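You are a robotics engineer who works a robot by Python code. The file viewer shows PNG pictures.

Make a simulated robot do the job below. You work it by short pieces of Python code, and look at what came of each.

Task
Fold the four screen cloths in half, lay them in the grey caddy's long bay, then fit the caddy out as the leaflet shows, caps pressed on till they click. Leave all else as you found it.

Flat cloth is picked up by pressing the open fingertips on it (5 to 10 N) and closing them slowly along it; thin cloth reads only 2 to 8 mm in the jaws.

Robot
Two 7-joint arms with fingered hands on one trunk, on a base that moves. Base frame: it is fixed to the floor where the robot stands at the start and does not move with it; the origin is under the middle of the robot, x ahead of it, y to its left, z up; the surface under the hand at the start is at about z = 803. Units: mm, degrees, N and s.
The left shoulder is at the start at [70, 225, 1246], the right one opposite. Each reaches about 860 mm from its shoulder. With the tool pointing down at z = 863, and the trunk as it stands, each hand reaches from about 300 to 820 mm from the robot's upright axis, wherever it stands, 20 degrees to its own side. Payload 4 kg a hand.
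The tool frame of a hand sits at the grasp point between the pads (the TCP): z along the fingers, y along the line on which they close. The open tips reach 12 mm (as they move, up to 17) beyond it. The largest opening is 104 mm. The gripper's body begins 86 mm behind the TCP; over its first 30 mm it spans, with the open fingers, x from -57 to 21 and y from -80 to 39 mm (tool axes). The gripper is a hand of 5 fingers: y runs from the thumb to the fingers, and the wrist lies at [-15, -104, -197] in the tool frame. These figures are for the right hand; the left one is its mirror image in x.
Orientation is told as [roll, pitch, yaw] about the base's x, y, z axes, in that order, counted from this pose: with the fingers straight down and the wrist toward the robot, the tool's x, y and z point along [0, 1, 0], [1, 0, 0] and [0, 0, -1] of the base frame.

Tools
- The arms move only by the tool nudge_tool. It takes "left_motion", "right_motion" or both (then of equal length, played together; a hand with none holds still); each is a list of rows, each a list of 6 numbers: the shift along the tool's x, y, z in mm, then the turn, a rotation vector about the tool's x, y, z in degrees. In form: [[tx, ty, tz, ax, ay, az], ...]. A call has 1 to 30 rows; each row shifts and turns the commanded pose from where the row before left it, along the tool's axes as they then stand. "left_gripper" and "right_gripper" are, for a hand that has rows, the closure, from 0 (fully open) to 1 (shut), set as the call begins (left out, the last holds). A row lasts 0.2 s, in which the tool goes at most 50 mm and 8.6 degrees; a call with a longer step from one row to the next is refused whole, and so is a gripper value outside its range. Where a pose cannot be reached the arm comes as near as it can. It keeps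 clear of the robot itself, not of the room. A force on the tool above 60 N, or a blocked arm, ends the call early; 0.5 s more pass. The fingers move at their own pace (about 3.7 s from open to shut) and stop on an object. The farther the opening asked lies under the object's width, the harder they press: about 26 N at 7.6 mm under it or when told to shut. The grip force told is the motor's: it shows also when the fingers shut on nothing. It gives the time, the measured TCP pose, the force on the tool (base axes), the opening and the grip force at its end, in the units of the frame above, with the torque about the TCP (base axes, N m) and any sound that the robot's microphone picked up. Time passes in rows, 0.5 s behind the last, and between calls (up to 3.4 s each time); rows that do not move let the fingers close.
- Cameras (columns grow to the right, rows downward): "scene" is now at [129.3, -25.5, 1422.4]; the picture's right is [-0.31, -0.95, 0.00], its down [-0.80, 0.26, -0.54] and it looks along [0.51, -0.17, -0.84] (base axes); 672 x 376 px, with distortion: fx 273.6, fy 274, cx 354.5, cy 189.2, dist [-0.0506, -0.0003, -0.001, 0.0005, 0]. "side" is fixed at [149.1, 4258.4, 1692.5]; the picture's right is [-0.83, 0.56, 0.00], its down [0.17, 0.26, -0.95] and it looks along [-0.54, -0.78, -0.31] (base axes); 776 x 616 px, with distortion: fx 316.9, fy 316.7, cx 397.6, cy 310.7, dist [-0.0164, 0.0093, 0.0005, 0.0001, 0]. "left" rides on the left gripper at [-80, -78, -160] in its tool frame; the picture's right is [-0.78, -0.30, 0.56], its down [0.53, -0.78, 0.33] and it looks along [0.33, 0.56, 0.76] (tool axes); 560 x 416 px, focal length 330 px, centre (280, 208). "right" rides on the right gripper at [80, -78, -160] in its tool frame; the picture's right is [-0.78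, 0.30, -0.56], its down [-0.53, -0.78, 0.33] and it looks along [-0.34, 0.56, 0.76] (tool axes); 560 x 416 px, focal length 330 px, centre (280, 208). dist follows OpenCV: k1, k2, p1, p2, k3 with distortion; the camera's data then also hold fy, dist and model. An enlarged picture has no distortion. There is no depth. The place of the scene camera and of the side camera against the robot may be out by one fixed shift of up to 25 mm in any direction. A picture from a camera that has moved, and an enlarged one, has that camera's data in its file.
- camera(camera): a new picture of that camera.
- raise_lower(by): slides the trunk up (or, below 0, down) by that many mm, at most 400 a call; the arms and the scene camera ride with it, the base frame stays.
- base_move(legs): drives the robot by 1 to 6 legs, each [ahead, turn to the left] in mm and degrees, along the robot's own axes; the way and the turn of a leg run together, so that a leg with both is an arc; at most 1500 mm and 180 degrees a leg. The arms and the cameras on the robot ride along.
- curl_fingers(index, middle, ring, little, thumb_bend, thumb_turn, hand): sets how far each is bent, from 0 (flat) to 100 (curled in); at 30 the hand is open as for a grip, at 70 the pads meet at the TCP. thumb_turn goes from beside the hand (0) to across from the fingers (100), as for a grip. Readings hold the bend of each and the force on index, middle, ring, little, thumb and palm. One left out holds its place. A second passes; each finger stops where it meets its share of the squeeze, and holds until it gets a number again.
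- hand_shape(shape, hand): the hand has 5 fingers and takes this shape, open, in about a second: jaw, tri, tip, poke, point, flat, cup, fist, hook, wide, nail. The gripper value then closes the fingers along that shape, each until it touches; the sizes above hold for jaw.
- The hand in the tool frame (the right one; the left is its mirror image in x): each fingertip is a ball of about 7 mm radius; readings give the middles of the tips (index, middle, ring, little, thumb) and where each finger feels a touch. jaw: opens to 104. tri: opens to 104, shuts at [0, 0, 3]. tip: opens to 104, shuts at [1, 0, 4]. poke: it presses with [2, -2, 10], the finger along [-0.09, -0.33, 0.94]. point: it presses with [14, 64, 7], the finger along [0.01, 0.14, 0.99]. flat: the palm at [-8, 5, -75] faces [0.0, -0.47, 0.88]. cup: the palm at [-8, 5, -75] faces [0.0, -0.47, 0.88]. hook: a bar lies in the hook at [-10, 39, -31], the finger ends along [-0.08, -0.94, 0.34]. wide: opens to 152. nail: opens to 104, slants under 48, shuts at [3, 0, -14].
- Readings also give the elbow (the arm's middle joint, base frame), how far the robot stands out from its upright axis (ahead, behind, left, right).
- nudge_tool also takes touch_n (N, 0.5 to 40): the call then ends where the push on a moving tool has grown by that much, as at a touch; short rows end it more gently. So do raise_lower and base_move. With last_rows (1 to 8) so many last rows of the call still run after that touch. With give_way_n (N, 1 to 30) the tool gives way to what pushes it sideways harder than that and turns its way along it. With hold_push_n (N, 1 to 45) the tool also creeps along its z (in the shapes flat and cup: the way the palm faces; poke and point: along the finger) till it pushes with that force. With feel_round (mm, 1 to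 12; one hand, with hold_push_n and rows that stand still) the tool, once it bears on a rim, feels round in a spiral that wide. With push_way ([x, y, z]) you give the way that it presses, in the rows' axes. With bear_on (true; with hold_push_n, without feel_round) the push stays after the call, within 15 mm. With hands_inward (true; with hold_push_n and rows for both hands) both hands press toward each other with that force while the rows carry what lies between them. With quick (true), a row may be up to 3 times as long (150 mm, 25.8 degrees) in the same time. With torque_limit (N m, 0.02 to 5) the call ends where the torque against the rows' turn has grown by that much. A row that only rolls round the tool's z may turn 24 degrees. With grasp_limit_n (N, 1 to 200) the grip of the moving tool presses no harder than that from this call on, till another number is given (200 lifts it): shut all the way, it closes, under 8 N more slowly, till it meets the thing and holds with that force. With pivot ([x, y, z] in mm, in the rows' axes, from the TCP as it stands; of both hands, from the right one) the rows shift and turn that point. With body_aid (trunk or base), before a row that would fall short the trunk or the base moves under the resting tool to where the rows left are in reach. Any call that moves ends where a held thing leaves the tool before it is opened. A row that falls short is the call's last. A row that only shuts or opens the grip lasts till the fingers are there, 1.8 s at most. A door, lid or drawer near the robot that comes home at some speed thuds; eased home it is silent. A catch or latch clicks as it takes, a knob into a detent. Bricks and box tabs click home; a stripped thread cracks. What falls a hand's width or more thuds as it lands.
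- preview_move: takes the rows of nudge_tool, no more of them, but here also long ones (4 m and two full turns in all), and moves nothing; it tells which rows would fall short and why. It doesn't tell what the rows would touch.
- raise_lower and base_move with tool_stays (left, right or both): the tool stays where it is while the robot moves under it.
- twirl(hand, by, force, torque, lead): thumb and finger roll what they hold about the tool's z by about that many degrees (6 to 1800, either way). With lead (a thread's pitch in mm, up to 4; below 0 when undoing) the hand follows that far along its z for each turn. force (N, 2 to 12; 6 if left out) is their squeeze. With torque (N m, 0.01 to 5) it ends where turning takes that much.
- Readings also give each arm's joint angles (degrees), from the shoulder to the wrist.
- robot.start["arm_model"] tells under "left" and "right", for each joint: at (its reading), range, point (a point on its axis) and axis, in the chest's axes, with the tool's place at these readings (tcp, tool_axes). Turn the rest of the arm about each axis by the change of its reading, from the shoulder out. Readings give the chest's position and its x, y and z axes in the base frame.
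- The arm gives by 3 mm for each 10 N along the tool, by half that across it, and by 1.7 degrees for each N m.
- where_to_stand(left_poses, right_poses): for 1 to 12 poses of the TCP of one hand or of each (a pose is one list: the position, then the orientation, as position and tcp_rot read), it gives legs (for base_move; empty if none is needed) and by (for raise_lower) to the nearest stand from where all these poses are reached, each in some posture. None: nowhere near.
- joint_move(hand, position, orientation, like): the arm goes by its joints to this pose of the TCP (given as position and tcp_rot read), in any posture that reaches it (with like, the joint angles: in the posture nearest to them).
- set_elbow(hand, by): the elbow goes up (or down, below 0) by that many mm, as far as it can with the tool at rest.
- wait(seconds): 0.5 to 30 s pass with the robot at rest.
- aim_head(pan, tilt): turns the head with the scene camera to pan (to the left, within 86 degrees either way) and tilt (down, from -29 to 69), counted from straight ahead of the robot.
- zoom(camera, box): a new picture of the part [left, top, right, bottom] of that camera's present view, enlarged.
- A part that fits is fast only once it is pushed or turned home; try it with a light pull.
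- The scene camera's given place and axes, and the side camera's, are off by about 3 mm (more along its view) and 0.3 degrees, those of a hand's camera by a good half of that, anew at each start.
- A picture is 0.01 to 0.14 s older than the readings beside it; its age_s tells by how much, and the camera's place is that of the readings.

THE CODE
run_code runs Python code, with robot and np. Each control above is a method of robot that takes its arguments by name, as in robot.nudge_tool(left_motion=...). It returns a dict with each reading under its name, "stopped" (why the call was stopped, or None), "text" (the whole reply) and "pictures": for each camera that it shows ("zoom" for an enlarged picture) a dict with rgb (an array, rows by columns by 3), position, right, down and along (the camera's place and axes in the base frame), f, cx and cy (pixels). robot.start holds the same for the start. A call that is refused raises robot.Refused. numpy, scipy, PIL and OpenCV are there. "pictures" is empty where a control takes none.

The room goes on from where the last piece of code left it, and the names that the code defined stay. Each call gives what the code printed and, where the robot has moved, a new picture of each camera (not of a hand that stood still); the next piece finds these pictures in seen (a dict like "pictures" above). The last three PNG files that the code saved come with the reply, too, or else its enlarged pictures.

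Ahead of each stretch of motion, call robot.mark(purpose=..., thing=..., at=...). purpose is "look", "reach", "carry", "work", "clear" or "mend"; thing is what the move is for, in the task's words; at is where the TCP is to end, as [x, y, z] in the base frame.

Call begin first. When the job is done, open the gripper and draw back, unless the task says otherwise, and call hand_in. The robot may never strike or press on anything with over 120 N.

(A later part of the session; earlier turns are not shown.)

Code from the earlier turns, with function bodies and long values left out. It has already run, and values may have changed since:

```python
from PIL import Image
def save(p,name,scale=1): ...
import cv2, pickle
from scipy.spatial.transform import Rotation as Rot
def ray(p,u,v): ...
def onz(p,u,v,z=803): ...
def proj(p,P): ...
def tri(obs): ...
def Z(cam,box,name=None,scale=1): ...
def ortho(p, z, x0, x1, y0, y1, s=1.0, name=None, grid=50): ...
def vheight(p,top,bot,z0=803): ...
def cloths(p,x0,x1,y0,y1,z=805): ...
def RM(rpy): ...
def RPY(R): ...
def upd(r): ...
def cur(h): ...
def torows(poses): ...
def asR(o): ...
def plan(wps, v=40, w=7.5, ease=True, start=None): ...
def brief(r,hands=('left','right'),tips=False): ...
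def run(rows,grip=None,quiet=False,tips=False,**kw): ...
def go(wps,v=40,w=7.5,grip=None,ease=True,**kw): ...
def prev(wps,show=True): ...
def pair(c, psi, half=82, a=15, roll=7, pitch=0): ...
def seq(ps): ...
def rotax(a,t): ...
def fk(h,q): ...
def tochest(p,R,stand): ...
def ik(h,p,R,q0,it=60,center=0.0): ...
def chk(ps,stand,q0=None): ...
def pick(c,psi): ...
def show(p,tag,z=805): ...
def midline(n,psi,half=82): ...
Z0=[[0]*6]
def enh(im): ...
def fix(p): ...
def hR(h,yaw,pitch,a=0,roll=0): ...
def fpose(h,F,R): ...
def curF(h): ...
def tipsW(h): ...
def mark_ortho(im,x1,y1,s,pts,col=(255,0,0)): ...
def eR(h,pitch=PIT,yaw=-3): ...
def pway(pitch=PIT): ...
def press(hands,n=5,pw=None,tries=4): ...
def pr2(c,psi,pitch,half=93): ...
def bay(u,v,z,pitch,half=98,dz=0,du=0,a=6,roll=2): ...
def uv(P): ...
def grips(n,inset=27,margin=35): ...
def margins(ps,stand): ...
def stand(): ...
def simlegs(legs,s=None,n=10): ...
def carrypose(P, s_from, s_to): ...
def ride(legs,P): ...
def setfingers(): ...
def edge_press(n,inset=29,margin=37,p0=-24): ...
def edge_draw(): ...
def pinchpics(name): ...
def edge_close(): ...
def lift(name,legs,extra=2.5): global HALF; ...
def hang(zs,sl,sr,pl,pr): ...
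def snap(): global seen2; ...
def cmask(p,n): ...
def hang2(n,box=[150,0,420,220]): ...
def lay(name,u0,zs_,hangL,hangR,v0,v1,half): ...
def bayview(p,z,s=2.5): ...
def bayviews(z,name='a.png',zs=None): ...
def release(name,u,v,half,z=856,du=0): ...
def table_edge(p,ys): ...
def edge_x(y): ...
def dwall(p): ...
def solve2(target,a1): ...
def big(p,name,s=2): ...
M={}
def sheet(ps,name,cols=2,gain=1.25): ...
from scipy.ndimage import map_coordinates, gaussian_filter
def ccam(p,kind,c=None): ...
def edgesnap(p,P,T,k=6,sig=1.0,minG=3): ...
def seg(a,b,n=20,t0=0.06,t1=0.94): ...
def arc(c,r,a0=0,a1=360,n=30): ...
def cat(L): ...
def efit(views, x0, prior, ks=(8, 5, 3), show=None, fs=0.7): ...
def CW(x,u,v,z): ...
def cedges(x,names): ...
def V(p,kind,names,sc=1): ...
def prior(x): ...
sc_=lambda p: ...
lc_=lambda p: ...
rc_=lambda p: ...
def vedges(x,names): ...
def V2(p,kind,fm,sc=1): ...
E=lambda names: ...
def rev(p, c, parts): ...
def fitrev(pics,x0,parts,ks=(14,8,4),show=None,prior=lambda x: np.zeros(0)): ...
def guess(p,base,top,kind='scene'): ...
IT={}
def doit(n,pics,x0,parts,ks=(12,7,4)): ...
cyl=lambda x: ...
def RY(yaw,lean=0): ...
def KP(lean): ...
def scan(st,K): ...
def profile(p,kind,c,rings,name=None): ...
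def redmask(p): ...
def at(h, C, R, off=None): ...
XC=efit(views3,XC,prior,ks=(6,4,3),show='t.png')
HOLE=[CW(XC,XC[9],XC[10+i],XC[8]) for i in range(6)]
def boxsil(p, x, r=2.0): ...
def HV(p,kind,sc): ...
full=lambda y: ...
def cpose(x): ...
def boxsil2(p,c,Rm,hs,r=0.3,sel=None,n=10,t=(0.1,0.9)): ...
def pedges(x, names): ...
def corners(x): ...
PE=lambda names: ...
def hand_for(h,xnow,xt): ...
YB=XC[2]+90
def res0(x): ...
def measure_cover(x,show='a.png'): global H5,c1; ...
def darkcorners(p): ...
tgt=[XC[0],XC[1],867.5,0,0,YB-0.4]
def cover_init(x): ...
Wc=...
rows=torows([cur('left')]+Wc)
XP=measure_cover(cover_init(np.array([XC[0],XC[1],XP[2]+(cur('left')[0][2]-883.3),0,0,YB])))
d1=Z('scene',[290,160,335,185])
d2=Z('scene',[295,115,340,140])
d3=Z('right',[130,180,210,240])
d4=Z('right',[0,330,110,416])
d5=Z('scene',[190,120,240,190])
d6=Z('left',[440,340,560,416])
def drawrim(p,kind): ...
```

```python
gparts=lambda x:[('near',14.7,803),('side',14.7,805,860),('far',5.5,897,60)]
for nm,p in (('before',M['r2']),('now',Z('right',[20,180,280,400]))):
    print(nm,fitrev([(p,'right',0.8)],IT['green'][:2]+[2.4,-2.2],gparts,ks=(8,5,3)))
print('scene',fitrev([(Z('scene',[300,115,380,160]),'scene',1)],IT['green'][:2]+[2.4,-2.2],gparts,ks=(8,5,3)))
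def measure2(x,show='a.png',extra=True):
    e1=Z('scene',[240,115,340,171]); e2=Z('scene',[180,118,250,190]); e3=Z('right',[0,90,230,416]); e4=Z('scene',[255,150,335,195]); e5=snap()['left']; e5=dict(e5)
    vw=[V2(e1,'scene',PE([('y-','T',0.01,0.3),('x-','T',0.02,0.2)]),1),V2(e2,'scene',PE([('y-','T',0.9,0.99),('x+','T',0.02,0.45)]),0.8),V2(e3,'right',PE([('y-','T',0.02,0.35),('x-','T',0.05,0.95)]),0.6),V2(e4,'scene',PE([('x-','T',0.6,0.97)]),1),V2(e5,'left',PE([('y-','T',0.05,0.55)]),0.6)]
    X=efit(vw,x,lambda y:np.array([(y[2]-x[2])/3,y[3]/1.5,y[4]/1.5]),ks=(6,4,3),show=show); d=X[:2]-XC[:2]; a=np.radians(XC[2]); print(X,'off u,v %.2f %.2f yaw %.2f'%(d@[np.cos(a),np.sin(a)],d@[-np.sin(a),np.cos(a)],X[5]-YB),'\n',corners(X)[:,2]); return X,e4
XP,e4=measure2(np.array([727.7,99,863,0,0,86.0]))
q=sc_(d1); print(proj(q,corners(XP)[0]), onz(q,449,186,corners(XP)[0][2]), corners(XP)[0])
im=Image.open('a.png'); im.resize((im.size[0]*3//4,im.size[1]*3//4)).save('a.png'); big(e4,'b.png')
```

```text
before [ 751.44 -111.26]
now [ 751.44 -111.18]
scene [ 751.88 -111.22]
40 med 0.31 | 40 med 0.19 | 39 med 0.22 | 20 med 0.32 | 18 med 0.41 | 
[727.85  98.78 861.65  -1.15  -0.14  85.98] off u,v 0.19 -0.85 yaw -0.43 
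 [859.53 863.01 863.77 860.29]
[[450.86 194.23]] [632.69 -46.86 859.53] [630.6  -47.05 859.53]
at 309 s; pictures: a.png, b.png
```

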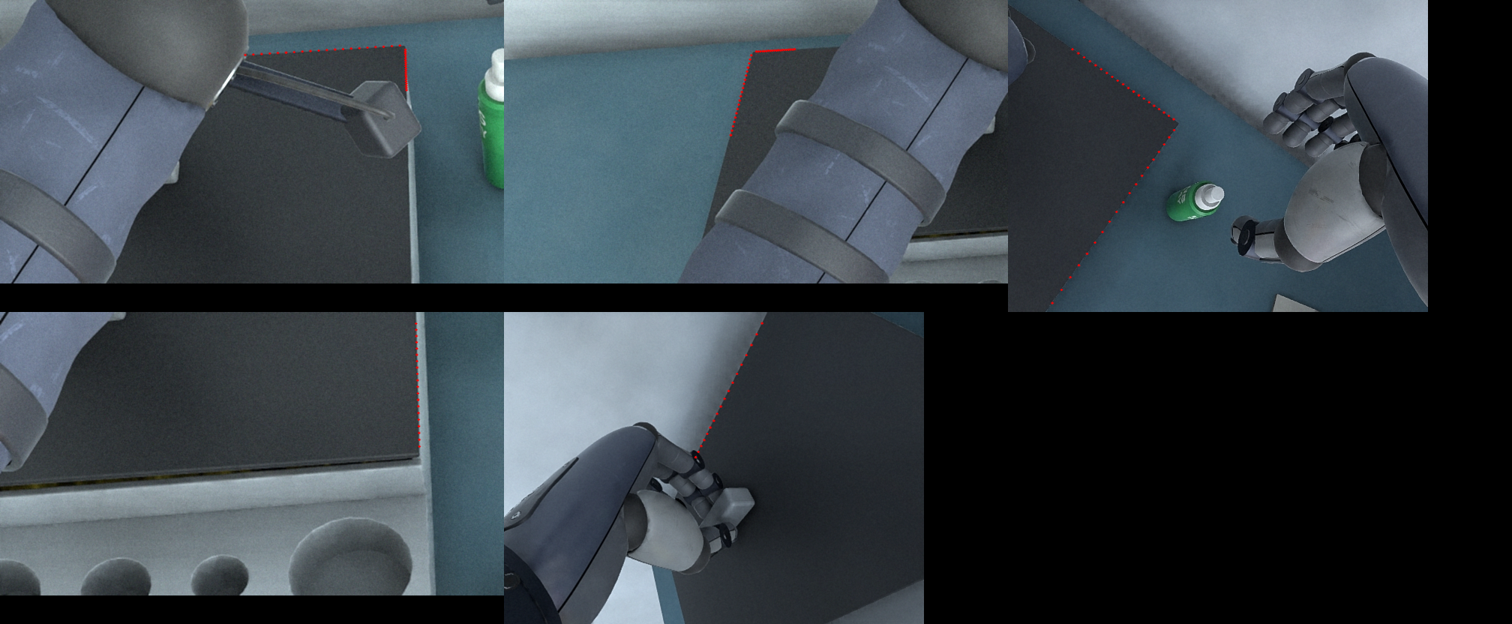

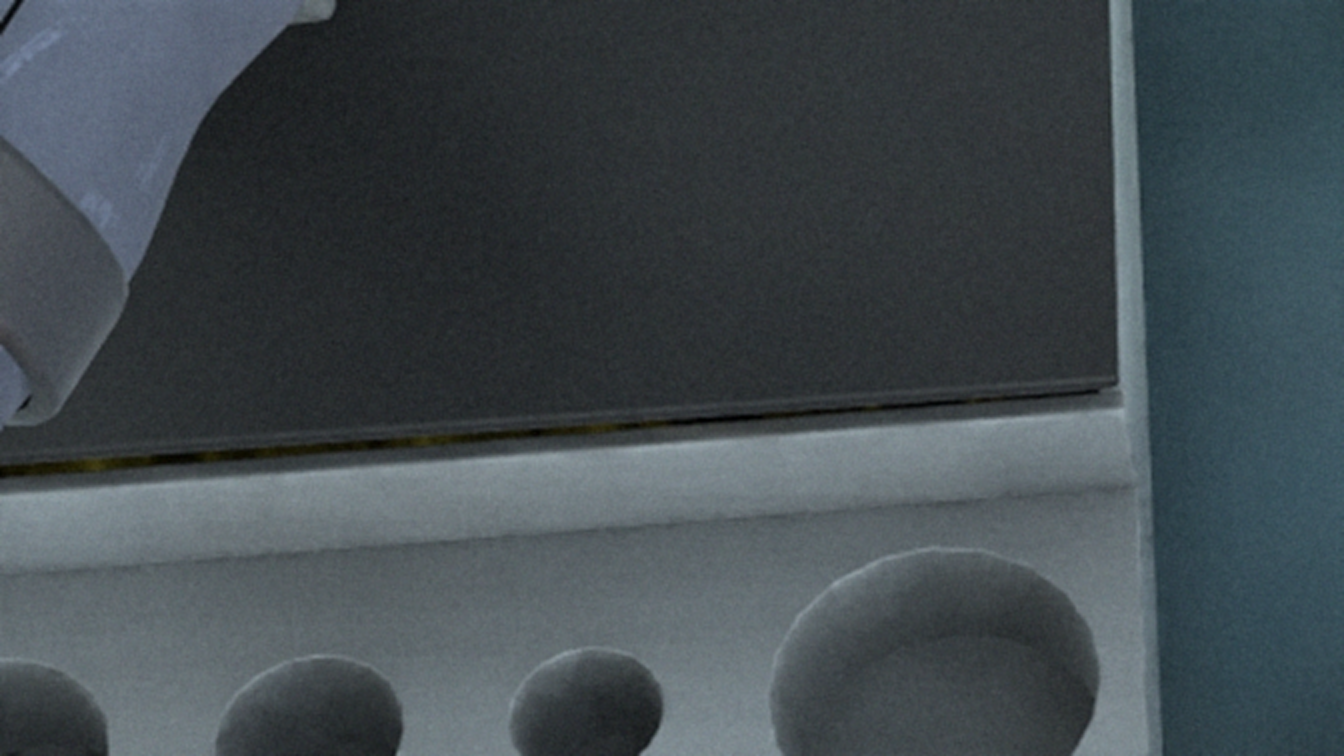

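```python
X0=np.array([727.85,98.78,863,0,0,85.85])
Wc=[hand_for('left',X0,[XC[0]-0.4,XC[1],z,0,0,YB+d]) for z,d in((864,-0.1),(863.5,0),(862,0),(860,0),(858,0),(856,0),(854.5,0))]
r=run({'left':torows([cur('left')]+Wc)},touch_n=8,tips=True)
zt=863+cur('left')[0][2]-879.1
XP,e4=measure2(np.array([XC[0],XC[1],zt,0,0,YB]),show=None); big(e4,'b.png')
```

```text
t 310.4 stopped: None
  left [728.9, 94.9, 872.0] [27.6, 1.3, -8.2] F [2.2, 0.7, 3.7] w 8.6 gf 26.5 ff [11.2, 9.6, 5.2, 0.0, 24.1, 0.1]
    tips [[-5.1, 11.1, 3.2], [9.7, 9.9, 3.0], [26.9, 6.5, 0.2], [43.8, 7.8, -12.0], [-0.9, -13.7, 2.3]] q [45.1, -0.9, -46.4, 66.0, -6.5, -75.9, 17.6] elb [356.0, 196.0, 1022.0]
  > left joints allow a turn about the tool's z of: [80.0, -50.0]
  > stops so far: 1
[726.96  99.97 854.47  -1.13  -0.16  86.65] off u,v -0.78 0.29 yaw 0.25 
 [852.34 855.75 856.6  853.19]
at 310 s; pictures: scene, left, side, b.png
```

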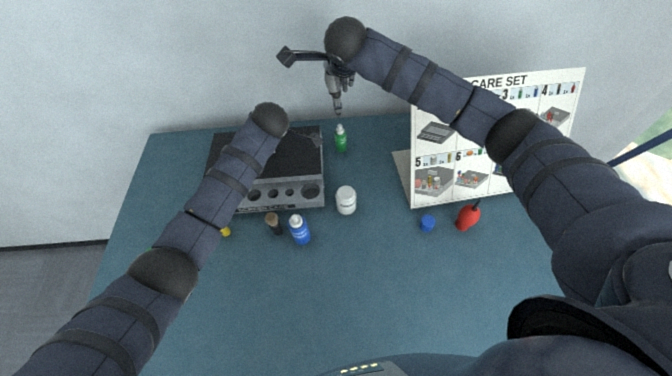

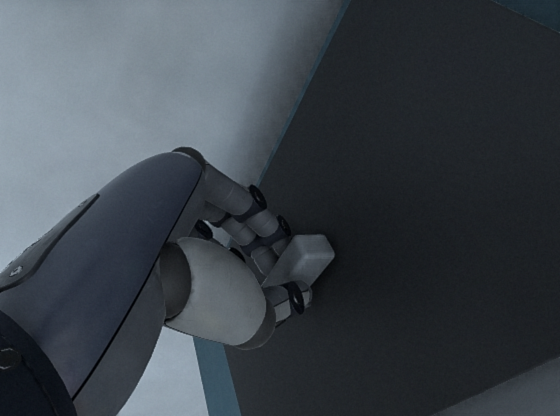

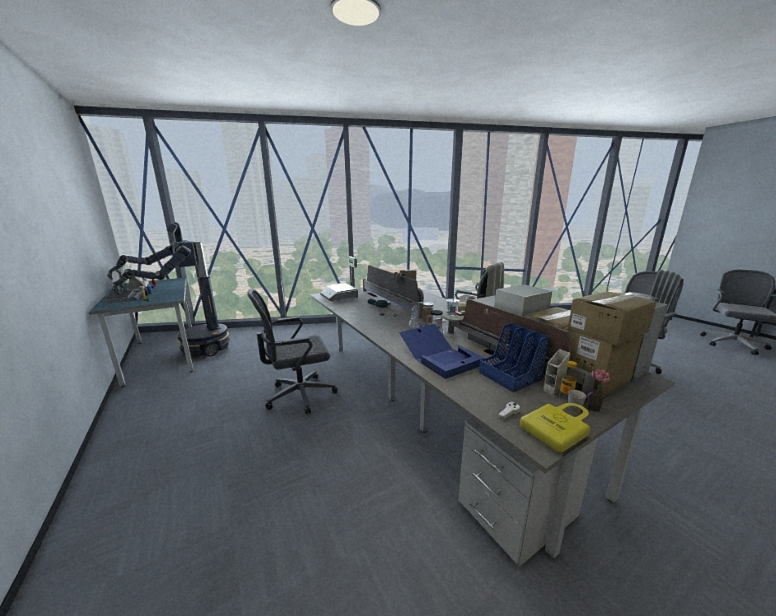

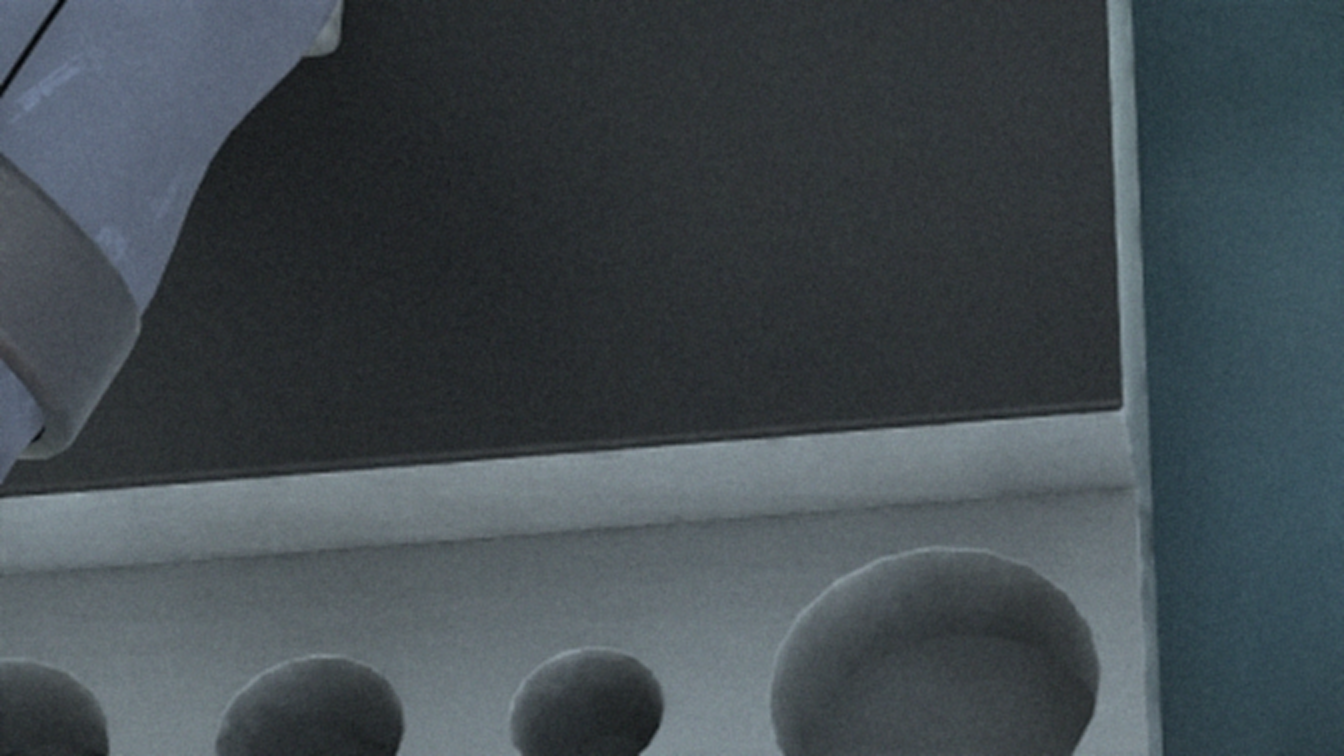

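```python
cyl=lambda x:[('near',x[2],803),('side',x[2],805,x[3]-2),('far',x[2]-0.3,x[3])]
SH=np.array([2.3,-2.3]); RAD={'blue':19.1,'green':14.8,'blower':17.0,'brush':12.8,'gel':10.5,'jar':24.0,'gcap':13.4,'bcap':16.5,'ocap':23.9}
PARTS={'blue':[('near',19.1,803),('side',19.1,805,870),('near',13.5,886,80)],'green':[('near',14.8,803),('side',14.8,805,860),('far',5.5,897,60)],'blower':[('near',17,803),('side',17,805,822)],
 'brush':[('near',12.6,803),('side',12.6,805,838)],'gel':[('near',10.6,803),('side',10.6,805,858)],'jar':[('near',24.1,803),('side',24.1,805,850),('far',20.3,869,60)],
 'gcap':cyl([0,0,13.4,833]),'bcap':cyl([0,0,16.5,832.6]),'ocap':cyl([0,0,23.9,817])}
POS={}
for n,k in (('blue','blue'),('green','green'),('blower','right'),('brush','blue'),('gel','gel'),('jar','jar'),('gcap','capsL'),('bcap','right'),('ocap','capsL')):
    POS[n]=fitrev([(M[k],'scene',1)],IT[n][:2]+SH,lambda x:PARTS[n],ks=(8,5,3)); print(n,POS[n],POS[n]-IT[n][:2])
POS['green']=np.array([751.6,-111.2])
GL=at('left',[*POS['blue'],873],RY(-32)); GR=at('right',[*POS['green'],860],RY(0)); pl,Rl=cur('left'); pr,Rr=cur('right')
W={'left':[(pl+[-2,0,30],Rl),((640,70,945),RY(-18,12)),(GL[0]+[8,2,62],GL[1]),(GL[0]+[0,0,48],GL[1])],'right':[(GR[0]+[0,0,108],GR[1]),(GR[0]+[0,0,75],GR[1]),(GR[0]+[0,0,20],GR[1]),GR]}
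t=prev(W)['text']
if 'every row' in t:
    robot.mark(purpose='reach',thing='blue screen spray',at=[float(v) for v in GL[0]])
    rows=plan(W,v=28); rows={h:Z0*2+rows[h] for h in rows}
    r=run(rows,grip={'left':0.40},tips=True)
```

```text
blue [488.98  17.7 ] [ 2.35 -2.34]
green [ 752.72 -111.05] [ 3.14 -2.27]
blower [ 459.93 -373.93] [ 2.34 -1.4 ]
brush [513.83  75.32] [ 2.76 -2.16]
gel [530.05 204.08] [ 2.47 -2.16]
jar [556.6  -98.77] [ 2.1  -2.13]
gcap [489.2  364.69] [ 2.47 -2.01]
bcap [ 471.09 -284.42] [ 2.29 -1.98]
ocap [513.52 297.82] [ 2.47 -2.16]
every row is in reach
left fingertips at the last pose, as now bent (base frame): [[494.0, 5.0, 920.0], [501.0, 18.0, 920.0], [507.0, 35.0, 923.0], [517.0, 47.0, 935.0], [475.0, 21.0, 921.0]]
right fingertips at the last pose, as now bent (base frame): [[785.0, -103.0, 860.0], [785.0, -120.0, 860.0], [785.0, -137.0, 864.0], [788.0, -151.0, 876.0], [716.0, -109.0, 861.0]]
t 315.1 stopped: None
  left [487.3, 15.7, 923.9] [0.2, 0.1, -31.9] F [0.3, -0.5, 1.4] w 62.3 gf 0.1 ff [0.0, 0.0, 0.0, 0.1, 0.1, 0.1]
    tips [[-5.9, 38.5, 3.9], [11.8, 37.8, 4.4], [26.2, 38.3, 0.0], [42.8, 41.3, -12.0], [0.3, -40.4, 2.7]] q [23.9, 18.2, -44.9, 124.8, 23.4, -89.6, 17.5] elb [239.0, 288.0, 959.0]
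  right [751.0, -108.5, 863.7] [0.0, 0.0, 0.3] F [-0.2, 0.4, 0.3] w 53.6 gf 0.1 ff [0.1, 0.1, 0.0, 0.0, 0.0, 0.0]
    tips [[5.7, 33.9, 3.5], [-11.0, 33.8, 4.4], [-28.2, 34.1, -1.0], [-42.8, 37.5, -12.8], [0.4, -35.1, 3.5]] q [50.7, 25.7, -59.4, 78.8, 23.9, -69.9, 55.7] elb [440.0, -356.0, 1059.0]
  > left joints allow a turn about the tool's z of: [220.0, -60.0]
  > right joints allow a turn about the tool's z of: [90.0, -100.0]
  > stops so far: 1
at 315 s; pictures: scene, right, left, side
```

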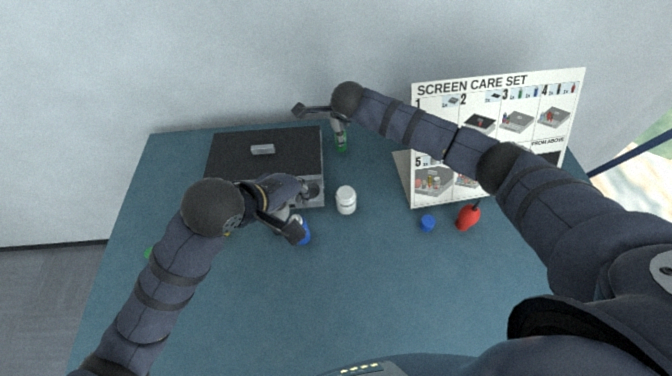

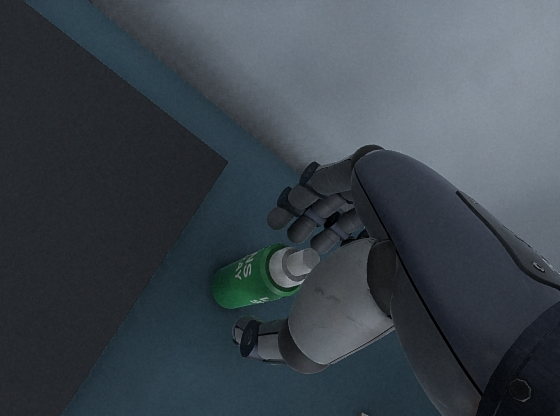

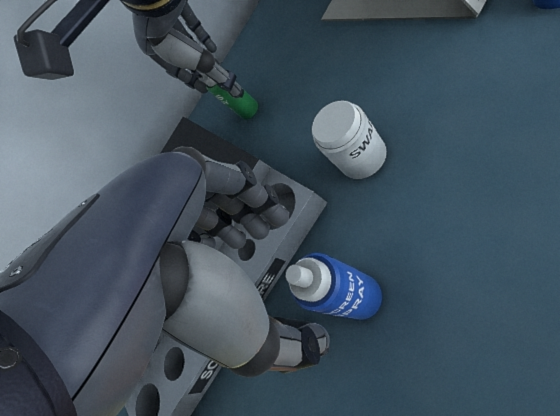

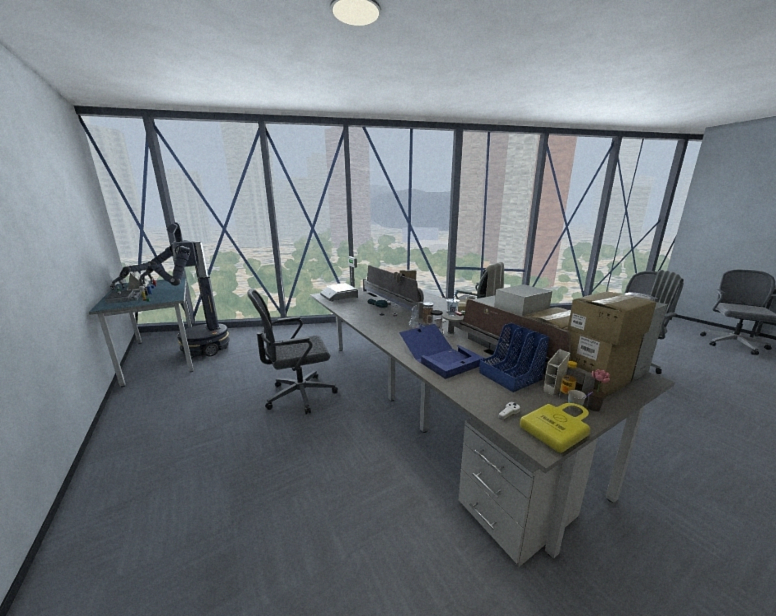

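```python
def zbox(cam,P,m=14):
    p=robot.camera(camera=cam)['pictures'][cam]; u=proj(ccam(p,cam),P); H,W=p['rgb'].shape[:2]
    return [int(max(0,u[:,0].min()-m)),int(max(0,u[:,1].min()-m)),int(min(W,u[:,0].max()+m)),int(min(H,u[:,1].max()+m))]
def locate(n,h,show='t.png',parts=None,top=900):
    c=POS[n]; P=np.vstack([arc([*c,z],RAD[n]+3)[0] for z in (803,top)]); p=Z(h,zbox(h,P))
    x=fitrev([(p,h,1.2)],c,lambda x:parts or PARTS[n],ks=(12,7,4),show=show); print(n,h,x,x-c); return x,np.array(Image.open(show))[:416,:560]
xb,i1=locate('blue','left'); xg,i2=locate('green','right',parts=[('near',14.8,803),('side',14.8,805,860)])
sheet([i1,i2],'a.png',gain=1)
print(POS['green'],(cur('right')[1].T@(np.array([*xg,860])-cur('right')[0])))
```

```text
48 med 1.27 | 
blue left [490.81  18.39] [1.83 0.68]
34 med 0.72 | 
green right [ 751.55 -111.09] [-0.05  0.11]
[ 751.6 -111.2] [-2.6   0.53  3.7 ]
at 315 s; pictures: t.png, a.png
```

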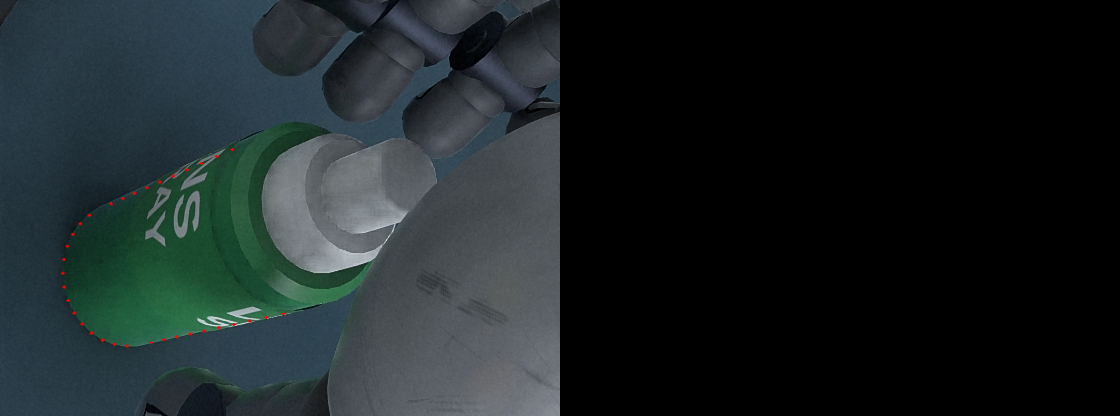

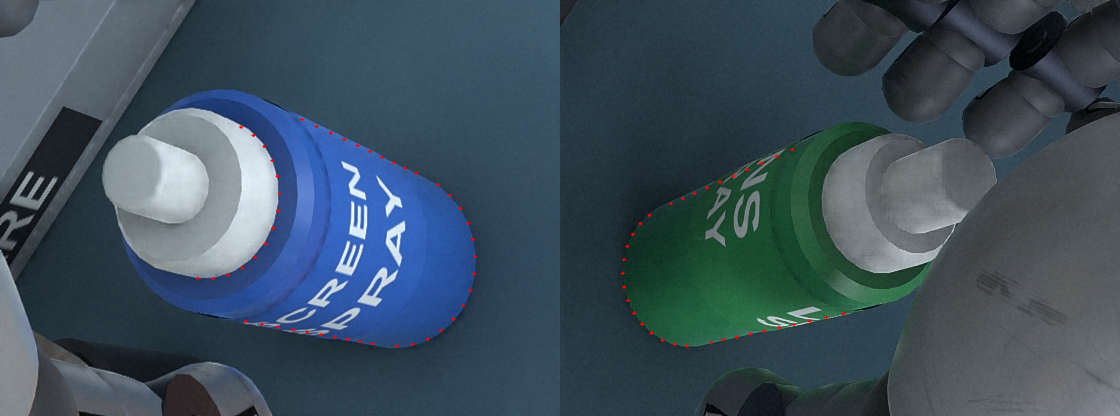

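```python
POS['blue']=np.array([490.2,18.1]); GL=at('left',[*POS['blue'],873],RY(-32))
r=go({'left':[(GL[0]+[0,0,25],GL[1]),GL]},v=16,grip=0.49,quiet=True)
r=run({'left':Z0,'right':Z0},grip={'left':0.73,'right':0.82},tips=True)
a=Z('left',[200,180,420,345]); b=Z('right',[160,180,380,345]); sheet([a,b],'a.png',gain=1.3)
```

```text
t 318.0 stopped: None
  left [489.4, 15.4, 876.1] [-0.3, -0.1, -31.9] F [-1.1, 1.6, 1.0] w 30.6 gf 10.3 ff [7.3, 4.6, 0.1, 0.1, 12.2, 0.0]
    tips [[-6.2, 24.1, 3.9], [11.1, 24.4, 3.5], [26.8, 18.3, 0.3], [43.2, 21.1, -12.4], [-0.8, -21.7, 3.7]] q [19.4, 19.9, -46.4, 120.1, 20.8, -80.4, 15.8] elb [214.0, 294.0, 952.0]
  right [751.2, -108.8, 863.6] [0.0, 0.0, 0.3] F [-0.1, 0.7, 0.8] w 22.0 gf 9.3 ff [5.4, 4.7, 0.0, 0.0, 8.6, 0.1]
    tips [[6.1, 17.9, 4.5], [-11.1, 19.6, 4.8], [-28.7, 12.3, 0.4], [-42.0, 13.5, -11.8], [-0.1, -19.4, 3.2]] q [50.7, 25.7, -59.4, 78.8, 23.9, -69.9, 55.7] elb [440.0, -356.0, 1059.0]
  > left joints allow a turn about the tool's z of: [220.0, -70.0]
  > right joints allow a turn about the tool's z of: [90.0, -100.0]
  > stops so far: 1
at 318 s; pictures: scene, right, left, side, a.png
```

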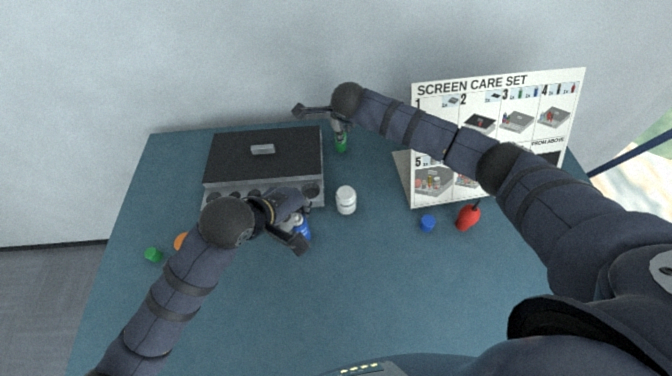

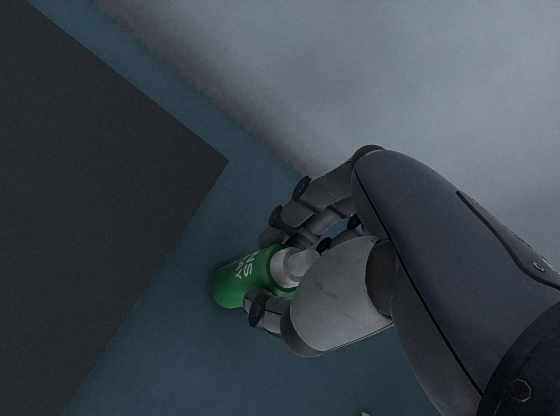

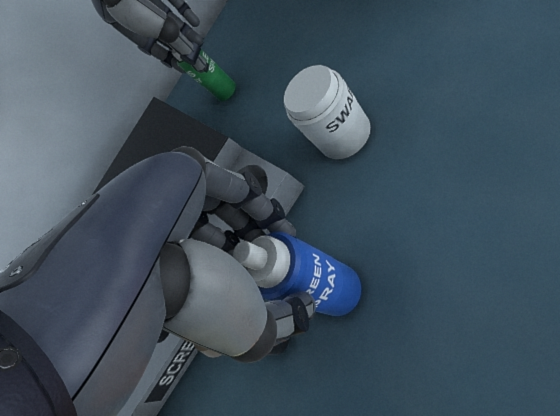

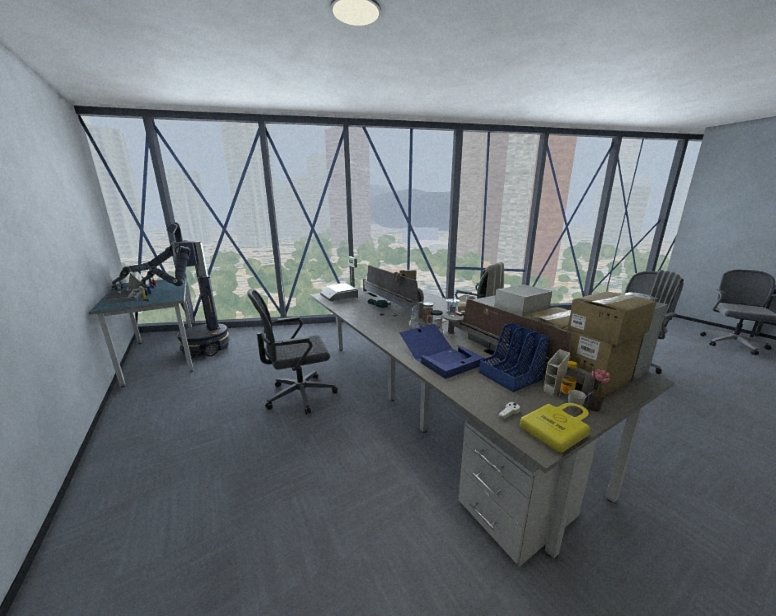

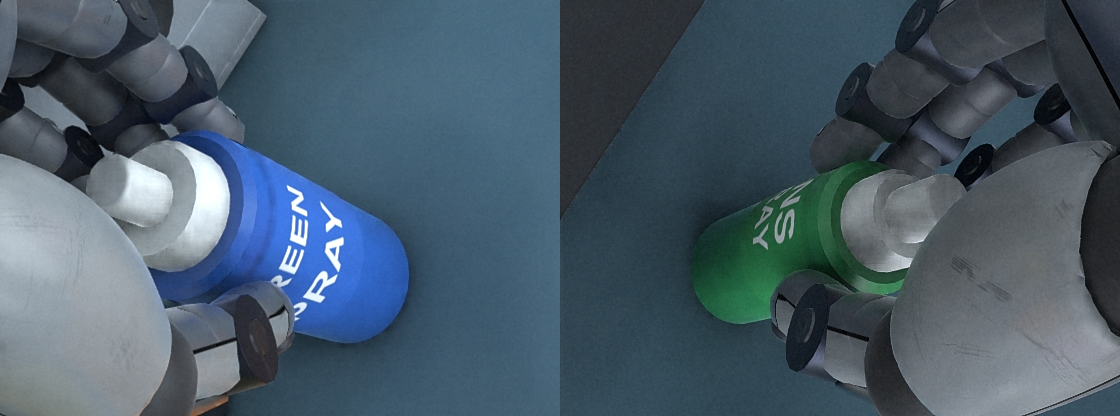

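```python
INH={}
def note_hold(h,n,z0=803):
    p,R=cur(h); INH[h]=(R.T@(np.array([*POS[n],z0])-p),R.T@np.array([0,0,1.]))
def place_pose(h,B,yaw):
    # TCP pose that stands the held thing upright with its base at B
    b,a=INH[h]; R=RY(yaw); w=R@a; k=np.cross(w,[0,0,1.]); R=Rot.from_rotvec(k).as_matrix()@R
    return (np.array(B,float)-R@b,R)
note_hold('left','blue'); note_hold('right','green'); print(INH)
H=HOLE[0]; c=POS['blue']
W={'left':[place_pose('left',[*c,850],-32),place_pose('left',[c[0]+6,c[1]+8,897],-30),place_pose('left',[565,145,900],-18),place_pose('left',[H[0]-2,H[1]-3,868],-9),place_pose('left',[H[0],H[1],837],-8)]}
t=prev(W)['text']
if 'every row' in t:
    robot.mark(purpose='carry',thing='blue screen spray',at=[float(v) for v in place_pose('left',[H[0],H[1],807],-8)[0]])
    r=go(W,v=28,grip=0.76,tips=True)
    P=np.vstack([arc([*H[:2],z],28)[0] for z in (830,900)]); a=Z('left',zbox('left',P)); b=Z('scene',zbox('scene',P,6)); sheet([a,b],'a.png',gain=1.3)
```

```text
{'left': (array([ 3.1 , -0.88, 73.08]), array([-0.01,  0.  , -1.  ])), 'right': (array([-2.4 ,  0.39, 60.6 ]), array([ 0.,  0., -1.]))}
every row is in reach
left fingertips at the last pose, as now bent (base frame): [[637.0, 219.0, 906.0], [639.0, 236.0, 906.0], [637.0, 253.0, 910.0], [641.0, 268.0, 922.0], [593.0, 231.0, 907.0]]
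t 321.6 stopped: None
  left [614.1, 228.6, 910.1] [-0.4, 0.2, -8.0] F [0.9, 0.6, -0.2] w 28.8 gf 13.3 ff [8.1, 3.8, 0.0, 0.0, 11.9, 0.0]
    tips [[-6.0, 22.7, 4.2], [10.8, 22.5, 4.8], [27.2, 16.5, -0.3], [42.8, 19.4, -11.9], [0.0, -23.4, 2.3]] q [27.4, 28.4, -23.4, 102.8, 31.5, -78.8, 12.0] elb [240.0, 349.0, 992.0]
  > left joints allow a turn about the tool's z of: [180.0, -100.0]
  > stops so far: 1
at 322 s; pictures: scene, left, side, a.png
```

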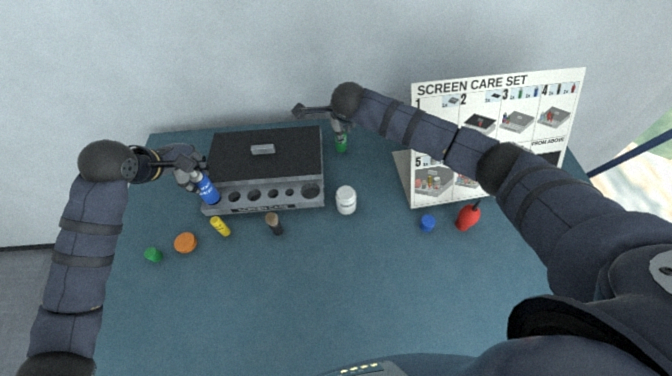

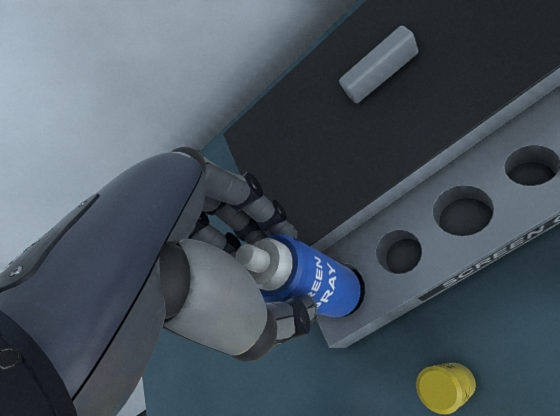

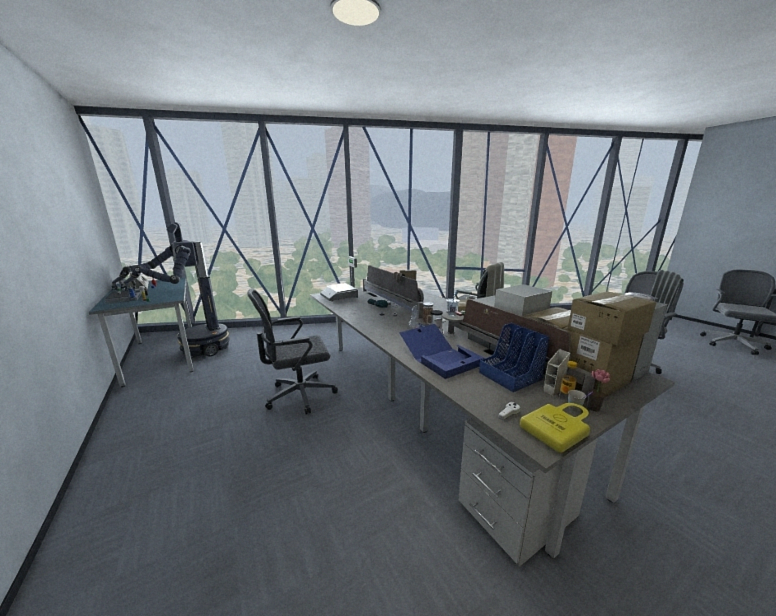

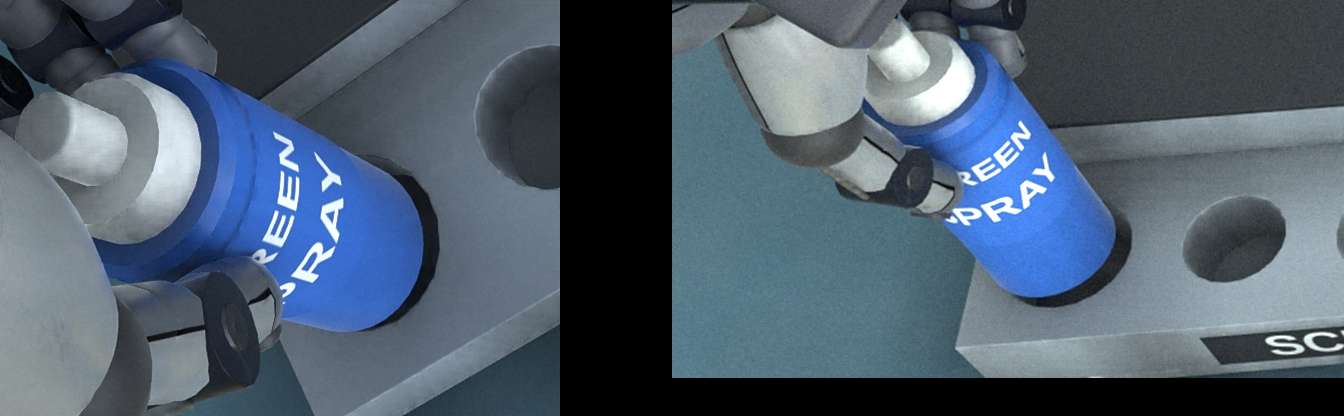

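```python
def revT(p,B,tilt,parts):
    # body of revolution with base B and small tilt (deg about x and y); parts use heights above the base
    Rm=Rot.from_rotvec(np.radians([tilt[0],tilt[1],0])).as_matrix(); q={'position':Rm.T@(np.array(p['position'])-B)}
    P,T=rev(q,np.zeros(2),parts); return P@Rm.T+B,T@Rm.T
def holeoff(p,kind,sc,hs):
    # hs: [(hole, span of its near arc or None for all round)]
    q=ccam(p,kind)
    def fm(x): return cat([rev(q,HOLE[i][:2]+x,[('near',XC[16+i],XC[8],sp) if sp else ('full',XC[16+i],XC[8])]) for i,sp in hs])
    return V2(p,kind,fm,sc)
def heldfit(h,pics,parts,hs,show='a.png',ks=(9,5,3)):
    p,R=cur(h); b,a=INH[h]; B=p+R@b; w=R@a; t0=np.degrees([-w[1],w[0]]); vw=[]; out=[]
    for k,(pic,kind,sc) in enumerate(pics):
        v=holeoff(pic,kind,sc,hs[k]); d=efit([v],[0,0],lambda x:x/3,ks=ks); q=ccam(pic,kind); pk=parts[k] if isinstance(parts,tuple) else parts
        vb=V2(pic,kind,(lambda q,pk:lambda x:revT(q,np.array([x[0],x[1],B[2]]),x[2:4],pk))(q,pk),sc)
        x=efit([vb],[*(B[:2]+d),*t0],lambda x:(x[2:4]-t0)/1.0,ks=ks); out.append((x[:2]-d,x[2:4]))
        print(' ',kind,'hole shift',d,'base',x[:2]-d,'tilt',x[2:4])
        vw.append((vb[0],(lambda vb,v,x,d:lambda _:cat([vb[1](x),v[1](d)]))(vb,v,x,d),sc))
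    ims=[]
    for fp,fm,sc in vw:
        q=fp(0); im=np.ascontiguousarray(np.clip(q['rgb']*1.3,0,255).astype(np.uint8))
        for a_,b_ in proj(q,fm(0)[0]): cv2.circle(im,(int(a_*4),int(b_*4)),5,(255,0,0),-1,cv2.LINE_AA,2)
        ims.append(im)
    sheet(ims,show,gain=1)
    Bm=np.array([*np.mean([o[0] for o in out],0),B[2]]); tm=np.mean([o[1] for o in out],0); print('  base',Bm,'vs reckoned',Bm-B,'tilt',tm); return Bm,tm
def set_hold(h,B,t):
    p,R=cur(h); INH[h]=(R.T@(B-p),R.T@Rot.from_rotvec(np.radians([t[0],t[1],0])).apply([0,0,1.]))
Bm,tm=heldfit('left',[(a,'left',1.2),(b,'scene',1)],[('near',19.1,0,75),('side',19.1,2,66,(1,)),('side',19.1,2,32,(-1,)),('near',13.5,83,80)],[[(0,70),(1,None)],[(0,70),(1,None)]])
print('to hole',HOLE[0]-Bm)
```

```text
left hole shift [ 0.54 -0.36] base [613.86 233.17] tilt [ 1.61 -0.25]
  scene hole shift [-0.2  -0.22] base [614.57 233.82] tilt [0.34 1.76]
  base [614.21 233.49 837.  ] vs reckoned [0.87 2.17 0.  ] tilt [0.98 0.75]
to hole [ 0.08 -2.17 -4.53]
at 322 s; pictures: a.png
```

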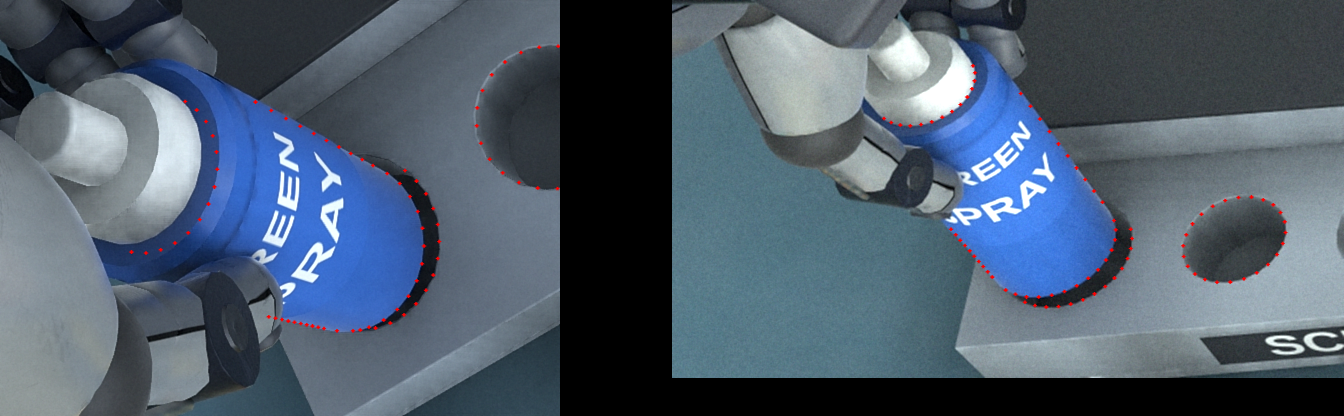

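```python
def insert(h,i,yaw,zf=806.0,tn=7):
    H=HOLE[i]; p,R=cur(h); z=(p+R@INH[h][0])[2]
    zs=[z-0.8,z-1.8]+list(np.arange(z-4.3,zf+2,-4.0))+[zf+1,zf]
    rows=torows([cur(h)]+[place_pose(h,[H[0],H[1],q],yaw) for q in zs])
    r=run({h:rows},touch_n=tn); p,R=cur(h); print('base now',p+R@INH[h][0]); return r
set_hold('left',Bm,np.array([0.5,1.4]))
r=insert('left',0,-8)
a=Z('left',[220,180,440,345]); b=Z('scene',[170,150,260,220]); sheet([a,b],'a.png',gain=1.3)
```

```text
t 324.2 stopped: None
  left [612.9, 226.9, 880.6] [-0.4, -1.3, -8.0] F [0.1, 1.6, 3.4] w 29.2 gf 14.5 ff [8.5, 4.6, 0.1, 0.1, 12.8, 0.1]
  > left joints allow a turn about the tool's z of: [180.0, -110.0]
  > stops so far: 1
base now [614.91 231.53 807.51]
at 324 s; pictures: scene, left, side, a.png
```

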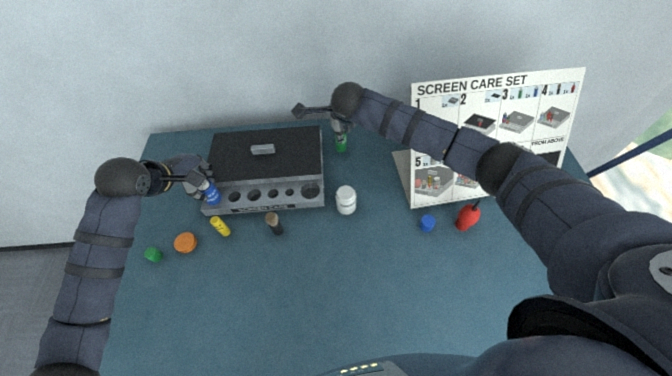

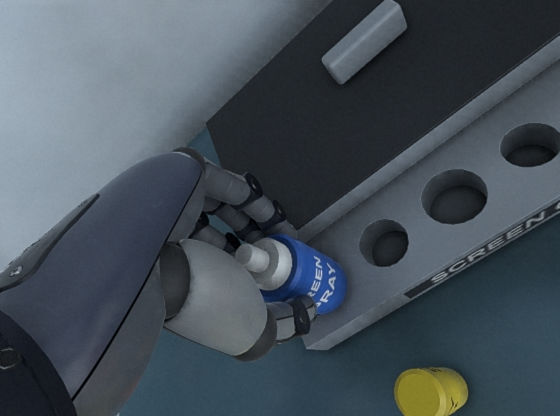

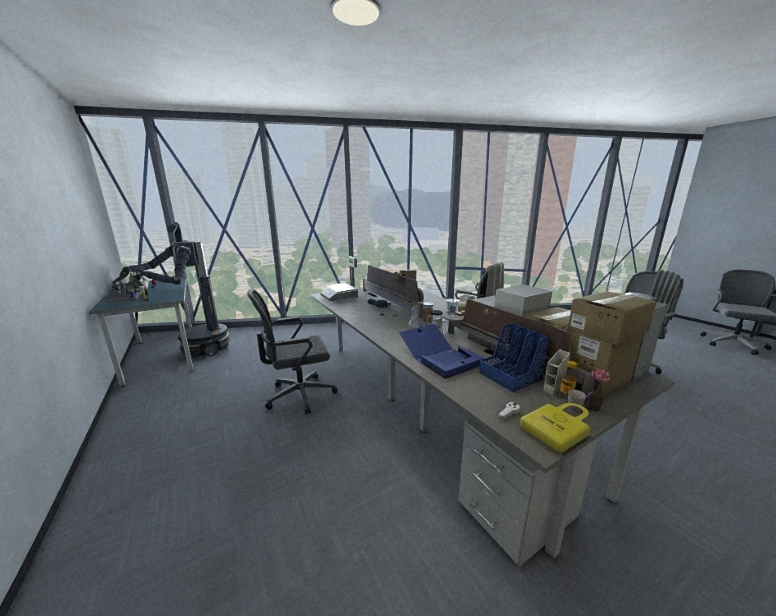

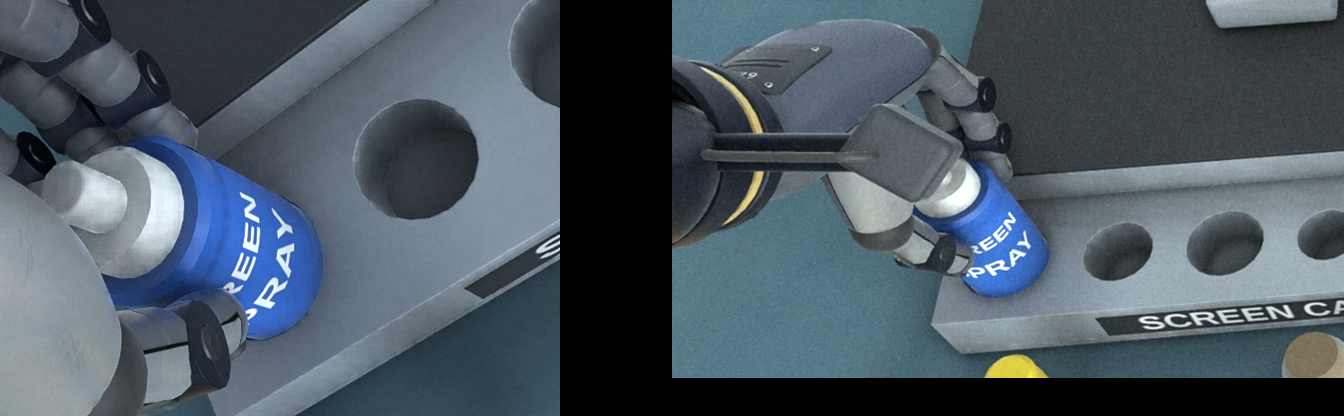

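```python
q=sc_(M['holesR']); zf=efit([V2(M['holesR'],'scene',lambda x:rev(q,HOLE[5][:2],[('far',XC[21],x[0],40)]),1)],[807],lambda x:np.zeros(0),ks=(8,4)); print('hole floor z',zf)
pl,Rl=cur('left'); H=HOLE[1]; c=POS['green']; HOVL=at('left',[*POS['gcap'],905],RY(-45))
W={'left':[(pl+[0,0,25],Rl),(pl+[-3,3,58],RY(-10)),((545,305,945),RY(-28)),(HOVL[0]+[8,-8,12],RY(-42)),HOVL],
   'right':[place_pose('right',[*c,835],0),place_pose('right',[c[0]-12,c[1]+12,878],1),place_pose('right',[650,70,888],9),place_pose('right',[H[0]+1,H[1]-3,864],14),place_pose('right',[H[0],H[1],837],15)]}
t=prev(W)['text']
if 'every row' in t:
    robot.mark(purpose='carry',thing='green lens spray',at=[float(v) for v in place_pose('right',[H[0],H[1],807],15)[0]])
    rows=plan(W,v=28); rows={h:Z0*3+rows[h] for h in rows}
    r=run(rows,grip={'left':0.53,'right':0.85},tips=True)
    P=np.vstack([arc([*H[:2],z],26)[0] for z in (830,895)]); a=Z('right',zbox('right',P)); b=Z('scene',zbox('scene',P,6)); sheet([a,b],'a.png',gain=1.3)
```

```text
hole floor z [808.42]
every row is in reach
left fingertips at the last pose, as now bent (base frame): [[499.0, 342.0, 902.0], [511.0, 354.0, 902.0], [518.0, 370.0, 906.0], [531.0, 380.0, 918.0], [471.0, 379.0, 903.0]]
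right fingertips at the last pose, as now bent (base frame): [[627.0, 192.0, 894.0], [633.0, 176.0, 894.0], [630.0, 158.0, 898.0], [636.0, 145.0, 910.0], [592.0, 177.0, 895.0]]
t 329.5 stopped: None
  left [487.1, 362.8, 905.8] [0.0, -0.4, -44.9] F [1.3, 0.3, 0.4] w 48.2 gf 0.2 ff [0.0, 0.0, 0.1, 0.1, 0.0, 0.0]
    tips [[-6.1, 31.0, 4.6], [11.3, 31.9, 3.6], [27.1, 31.8, -0.4], [41.7, 33.4, -13.4], [0.4, -31.8, 2.9]] q [7.0, 52.8, -2.2, 101.9, 79.7, -74.5, -43.3] elb [117.0, 444.0, 1048.0]
  right [611.9, 182.5, 897.9] [0.0, 0.0, 14.7] F [0.2, 0.3, -0.3] w 22.3 gf 9.5 ff [5.0, 5.2, 0.0, 0.0, 8.9, 0.0]
    tips [[5.7, 16.7, 4.1], [-11.3, 18.0, 4.0], [-28.7, 12.3, 0.4], [-42.0, 13.5, -11.8], [-0.1, -19.4, 3.2]] q [65.6, -6.5, -85.1, 69.9, 29.2, -76.9, 74.3] elb [466.0, -165.0, 1111.0]
  > left joints allow a turn about the tool's z of: [150.0, -160.0]
  > right joints allow a turn about the tool's z of: [30.0, -100.0]
  > stops so far: 1
at 329 s; pictures: scene, right, left, side, a.png
```

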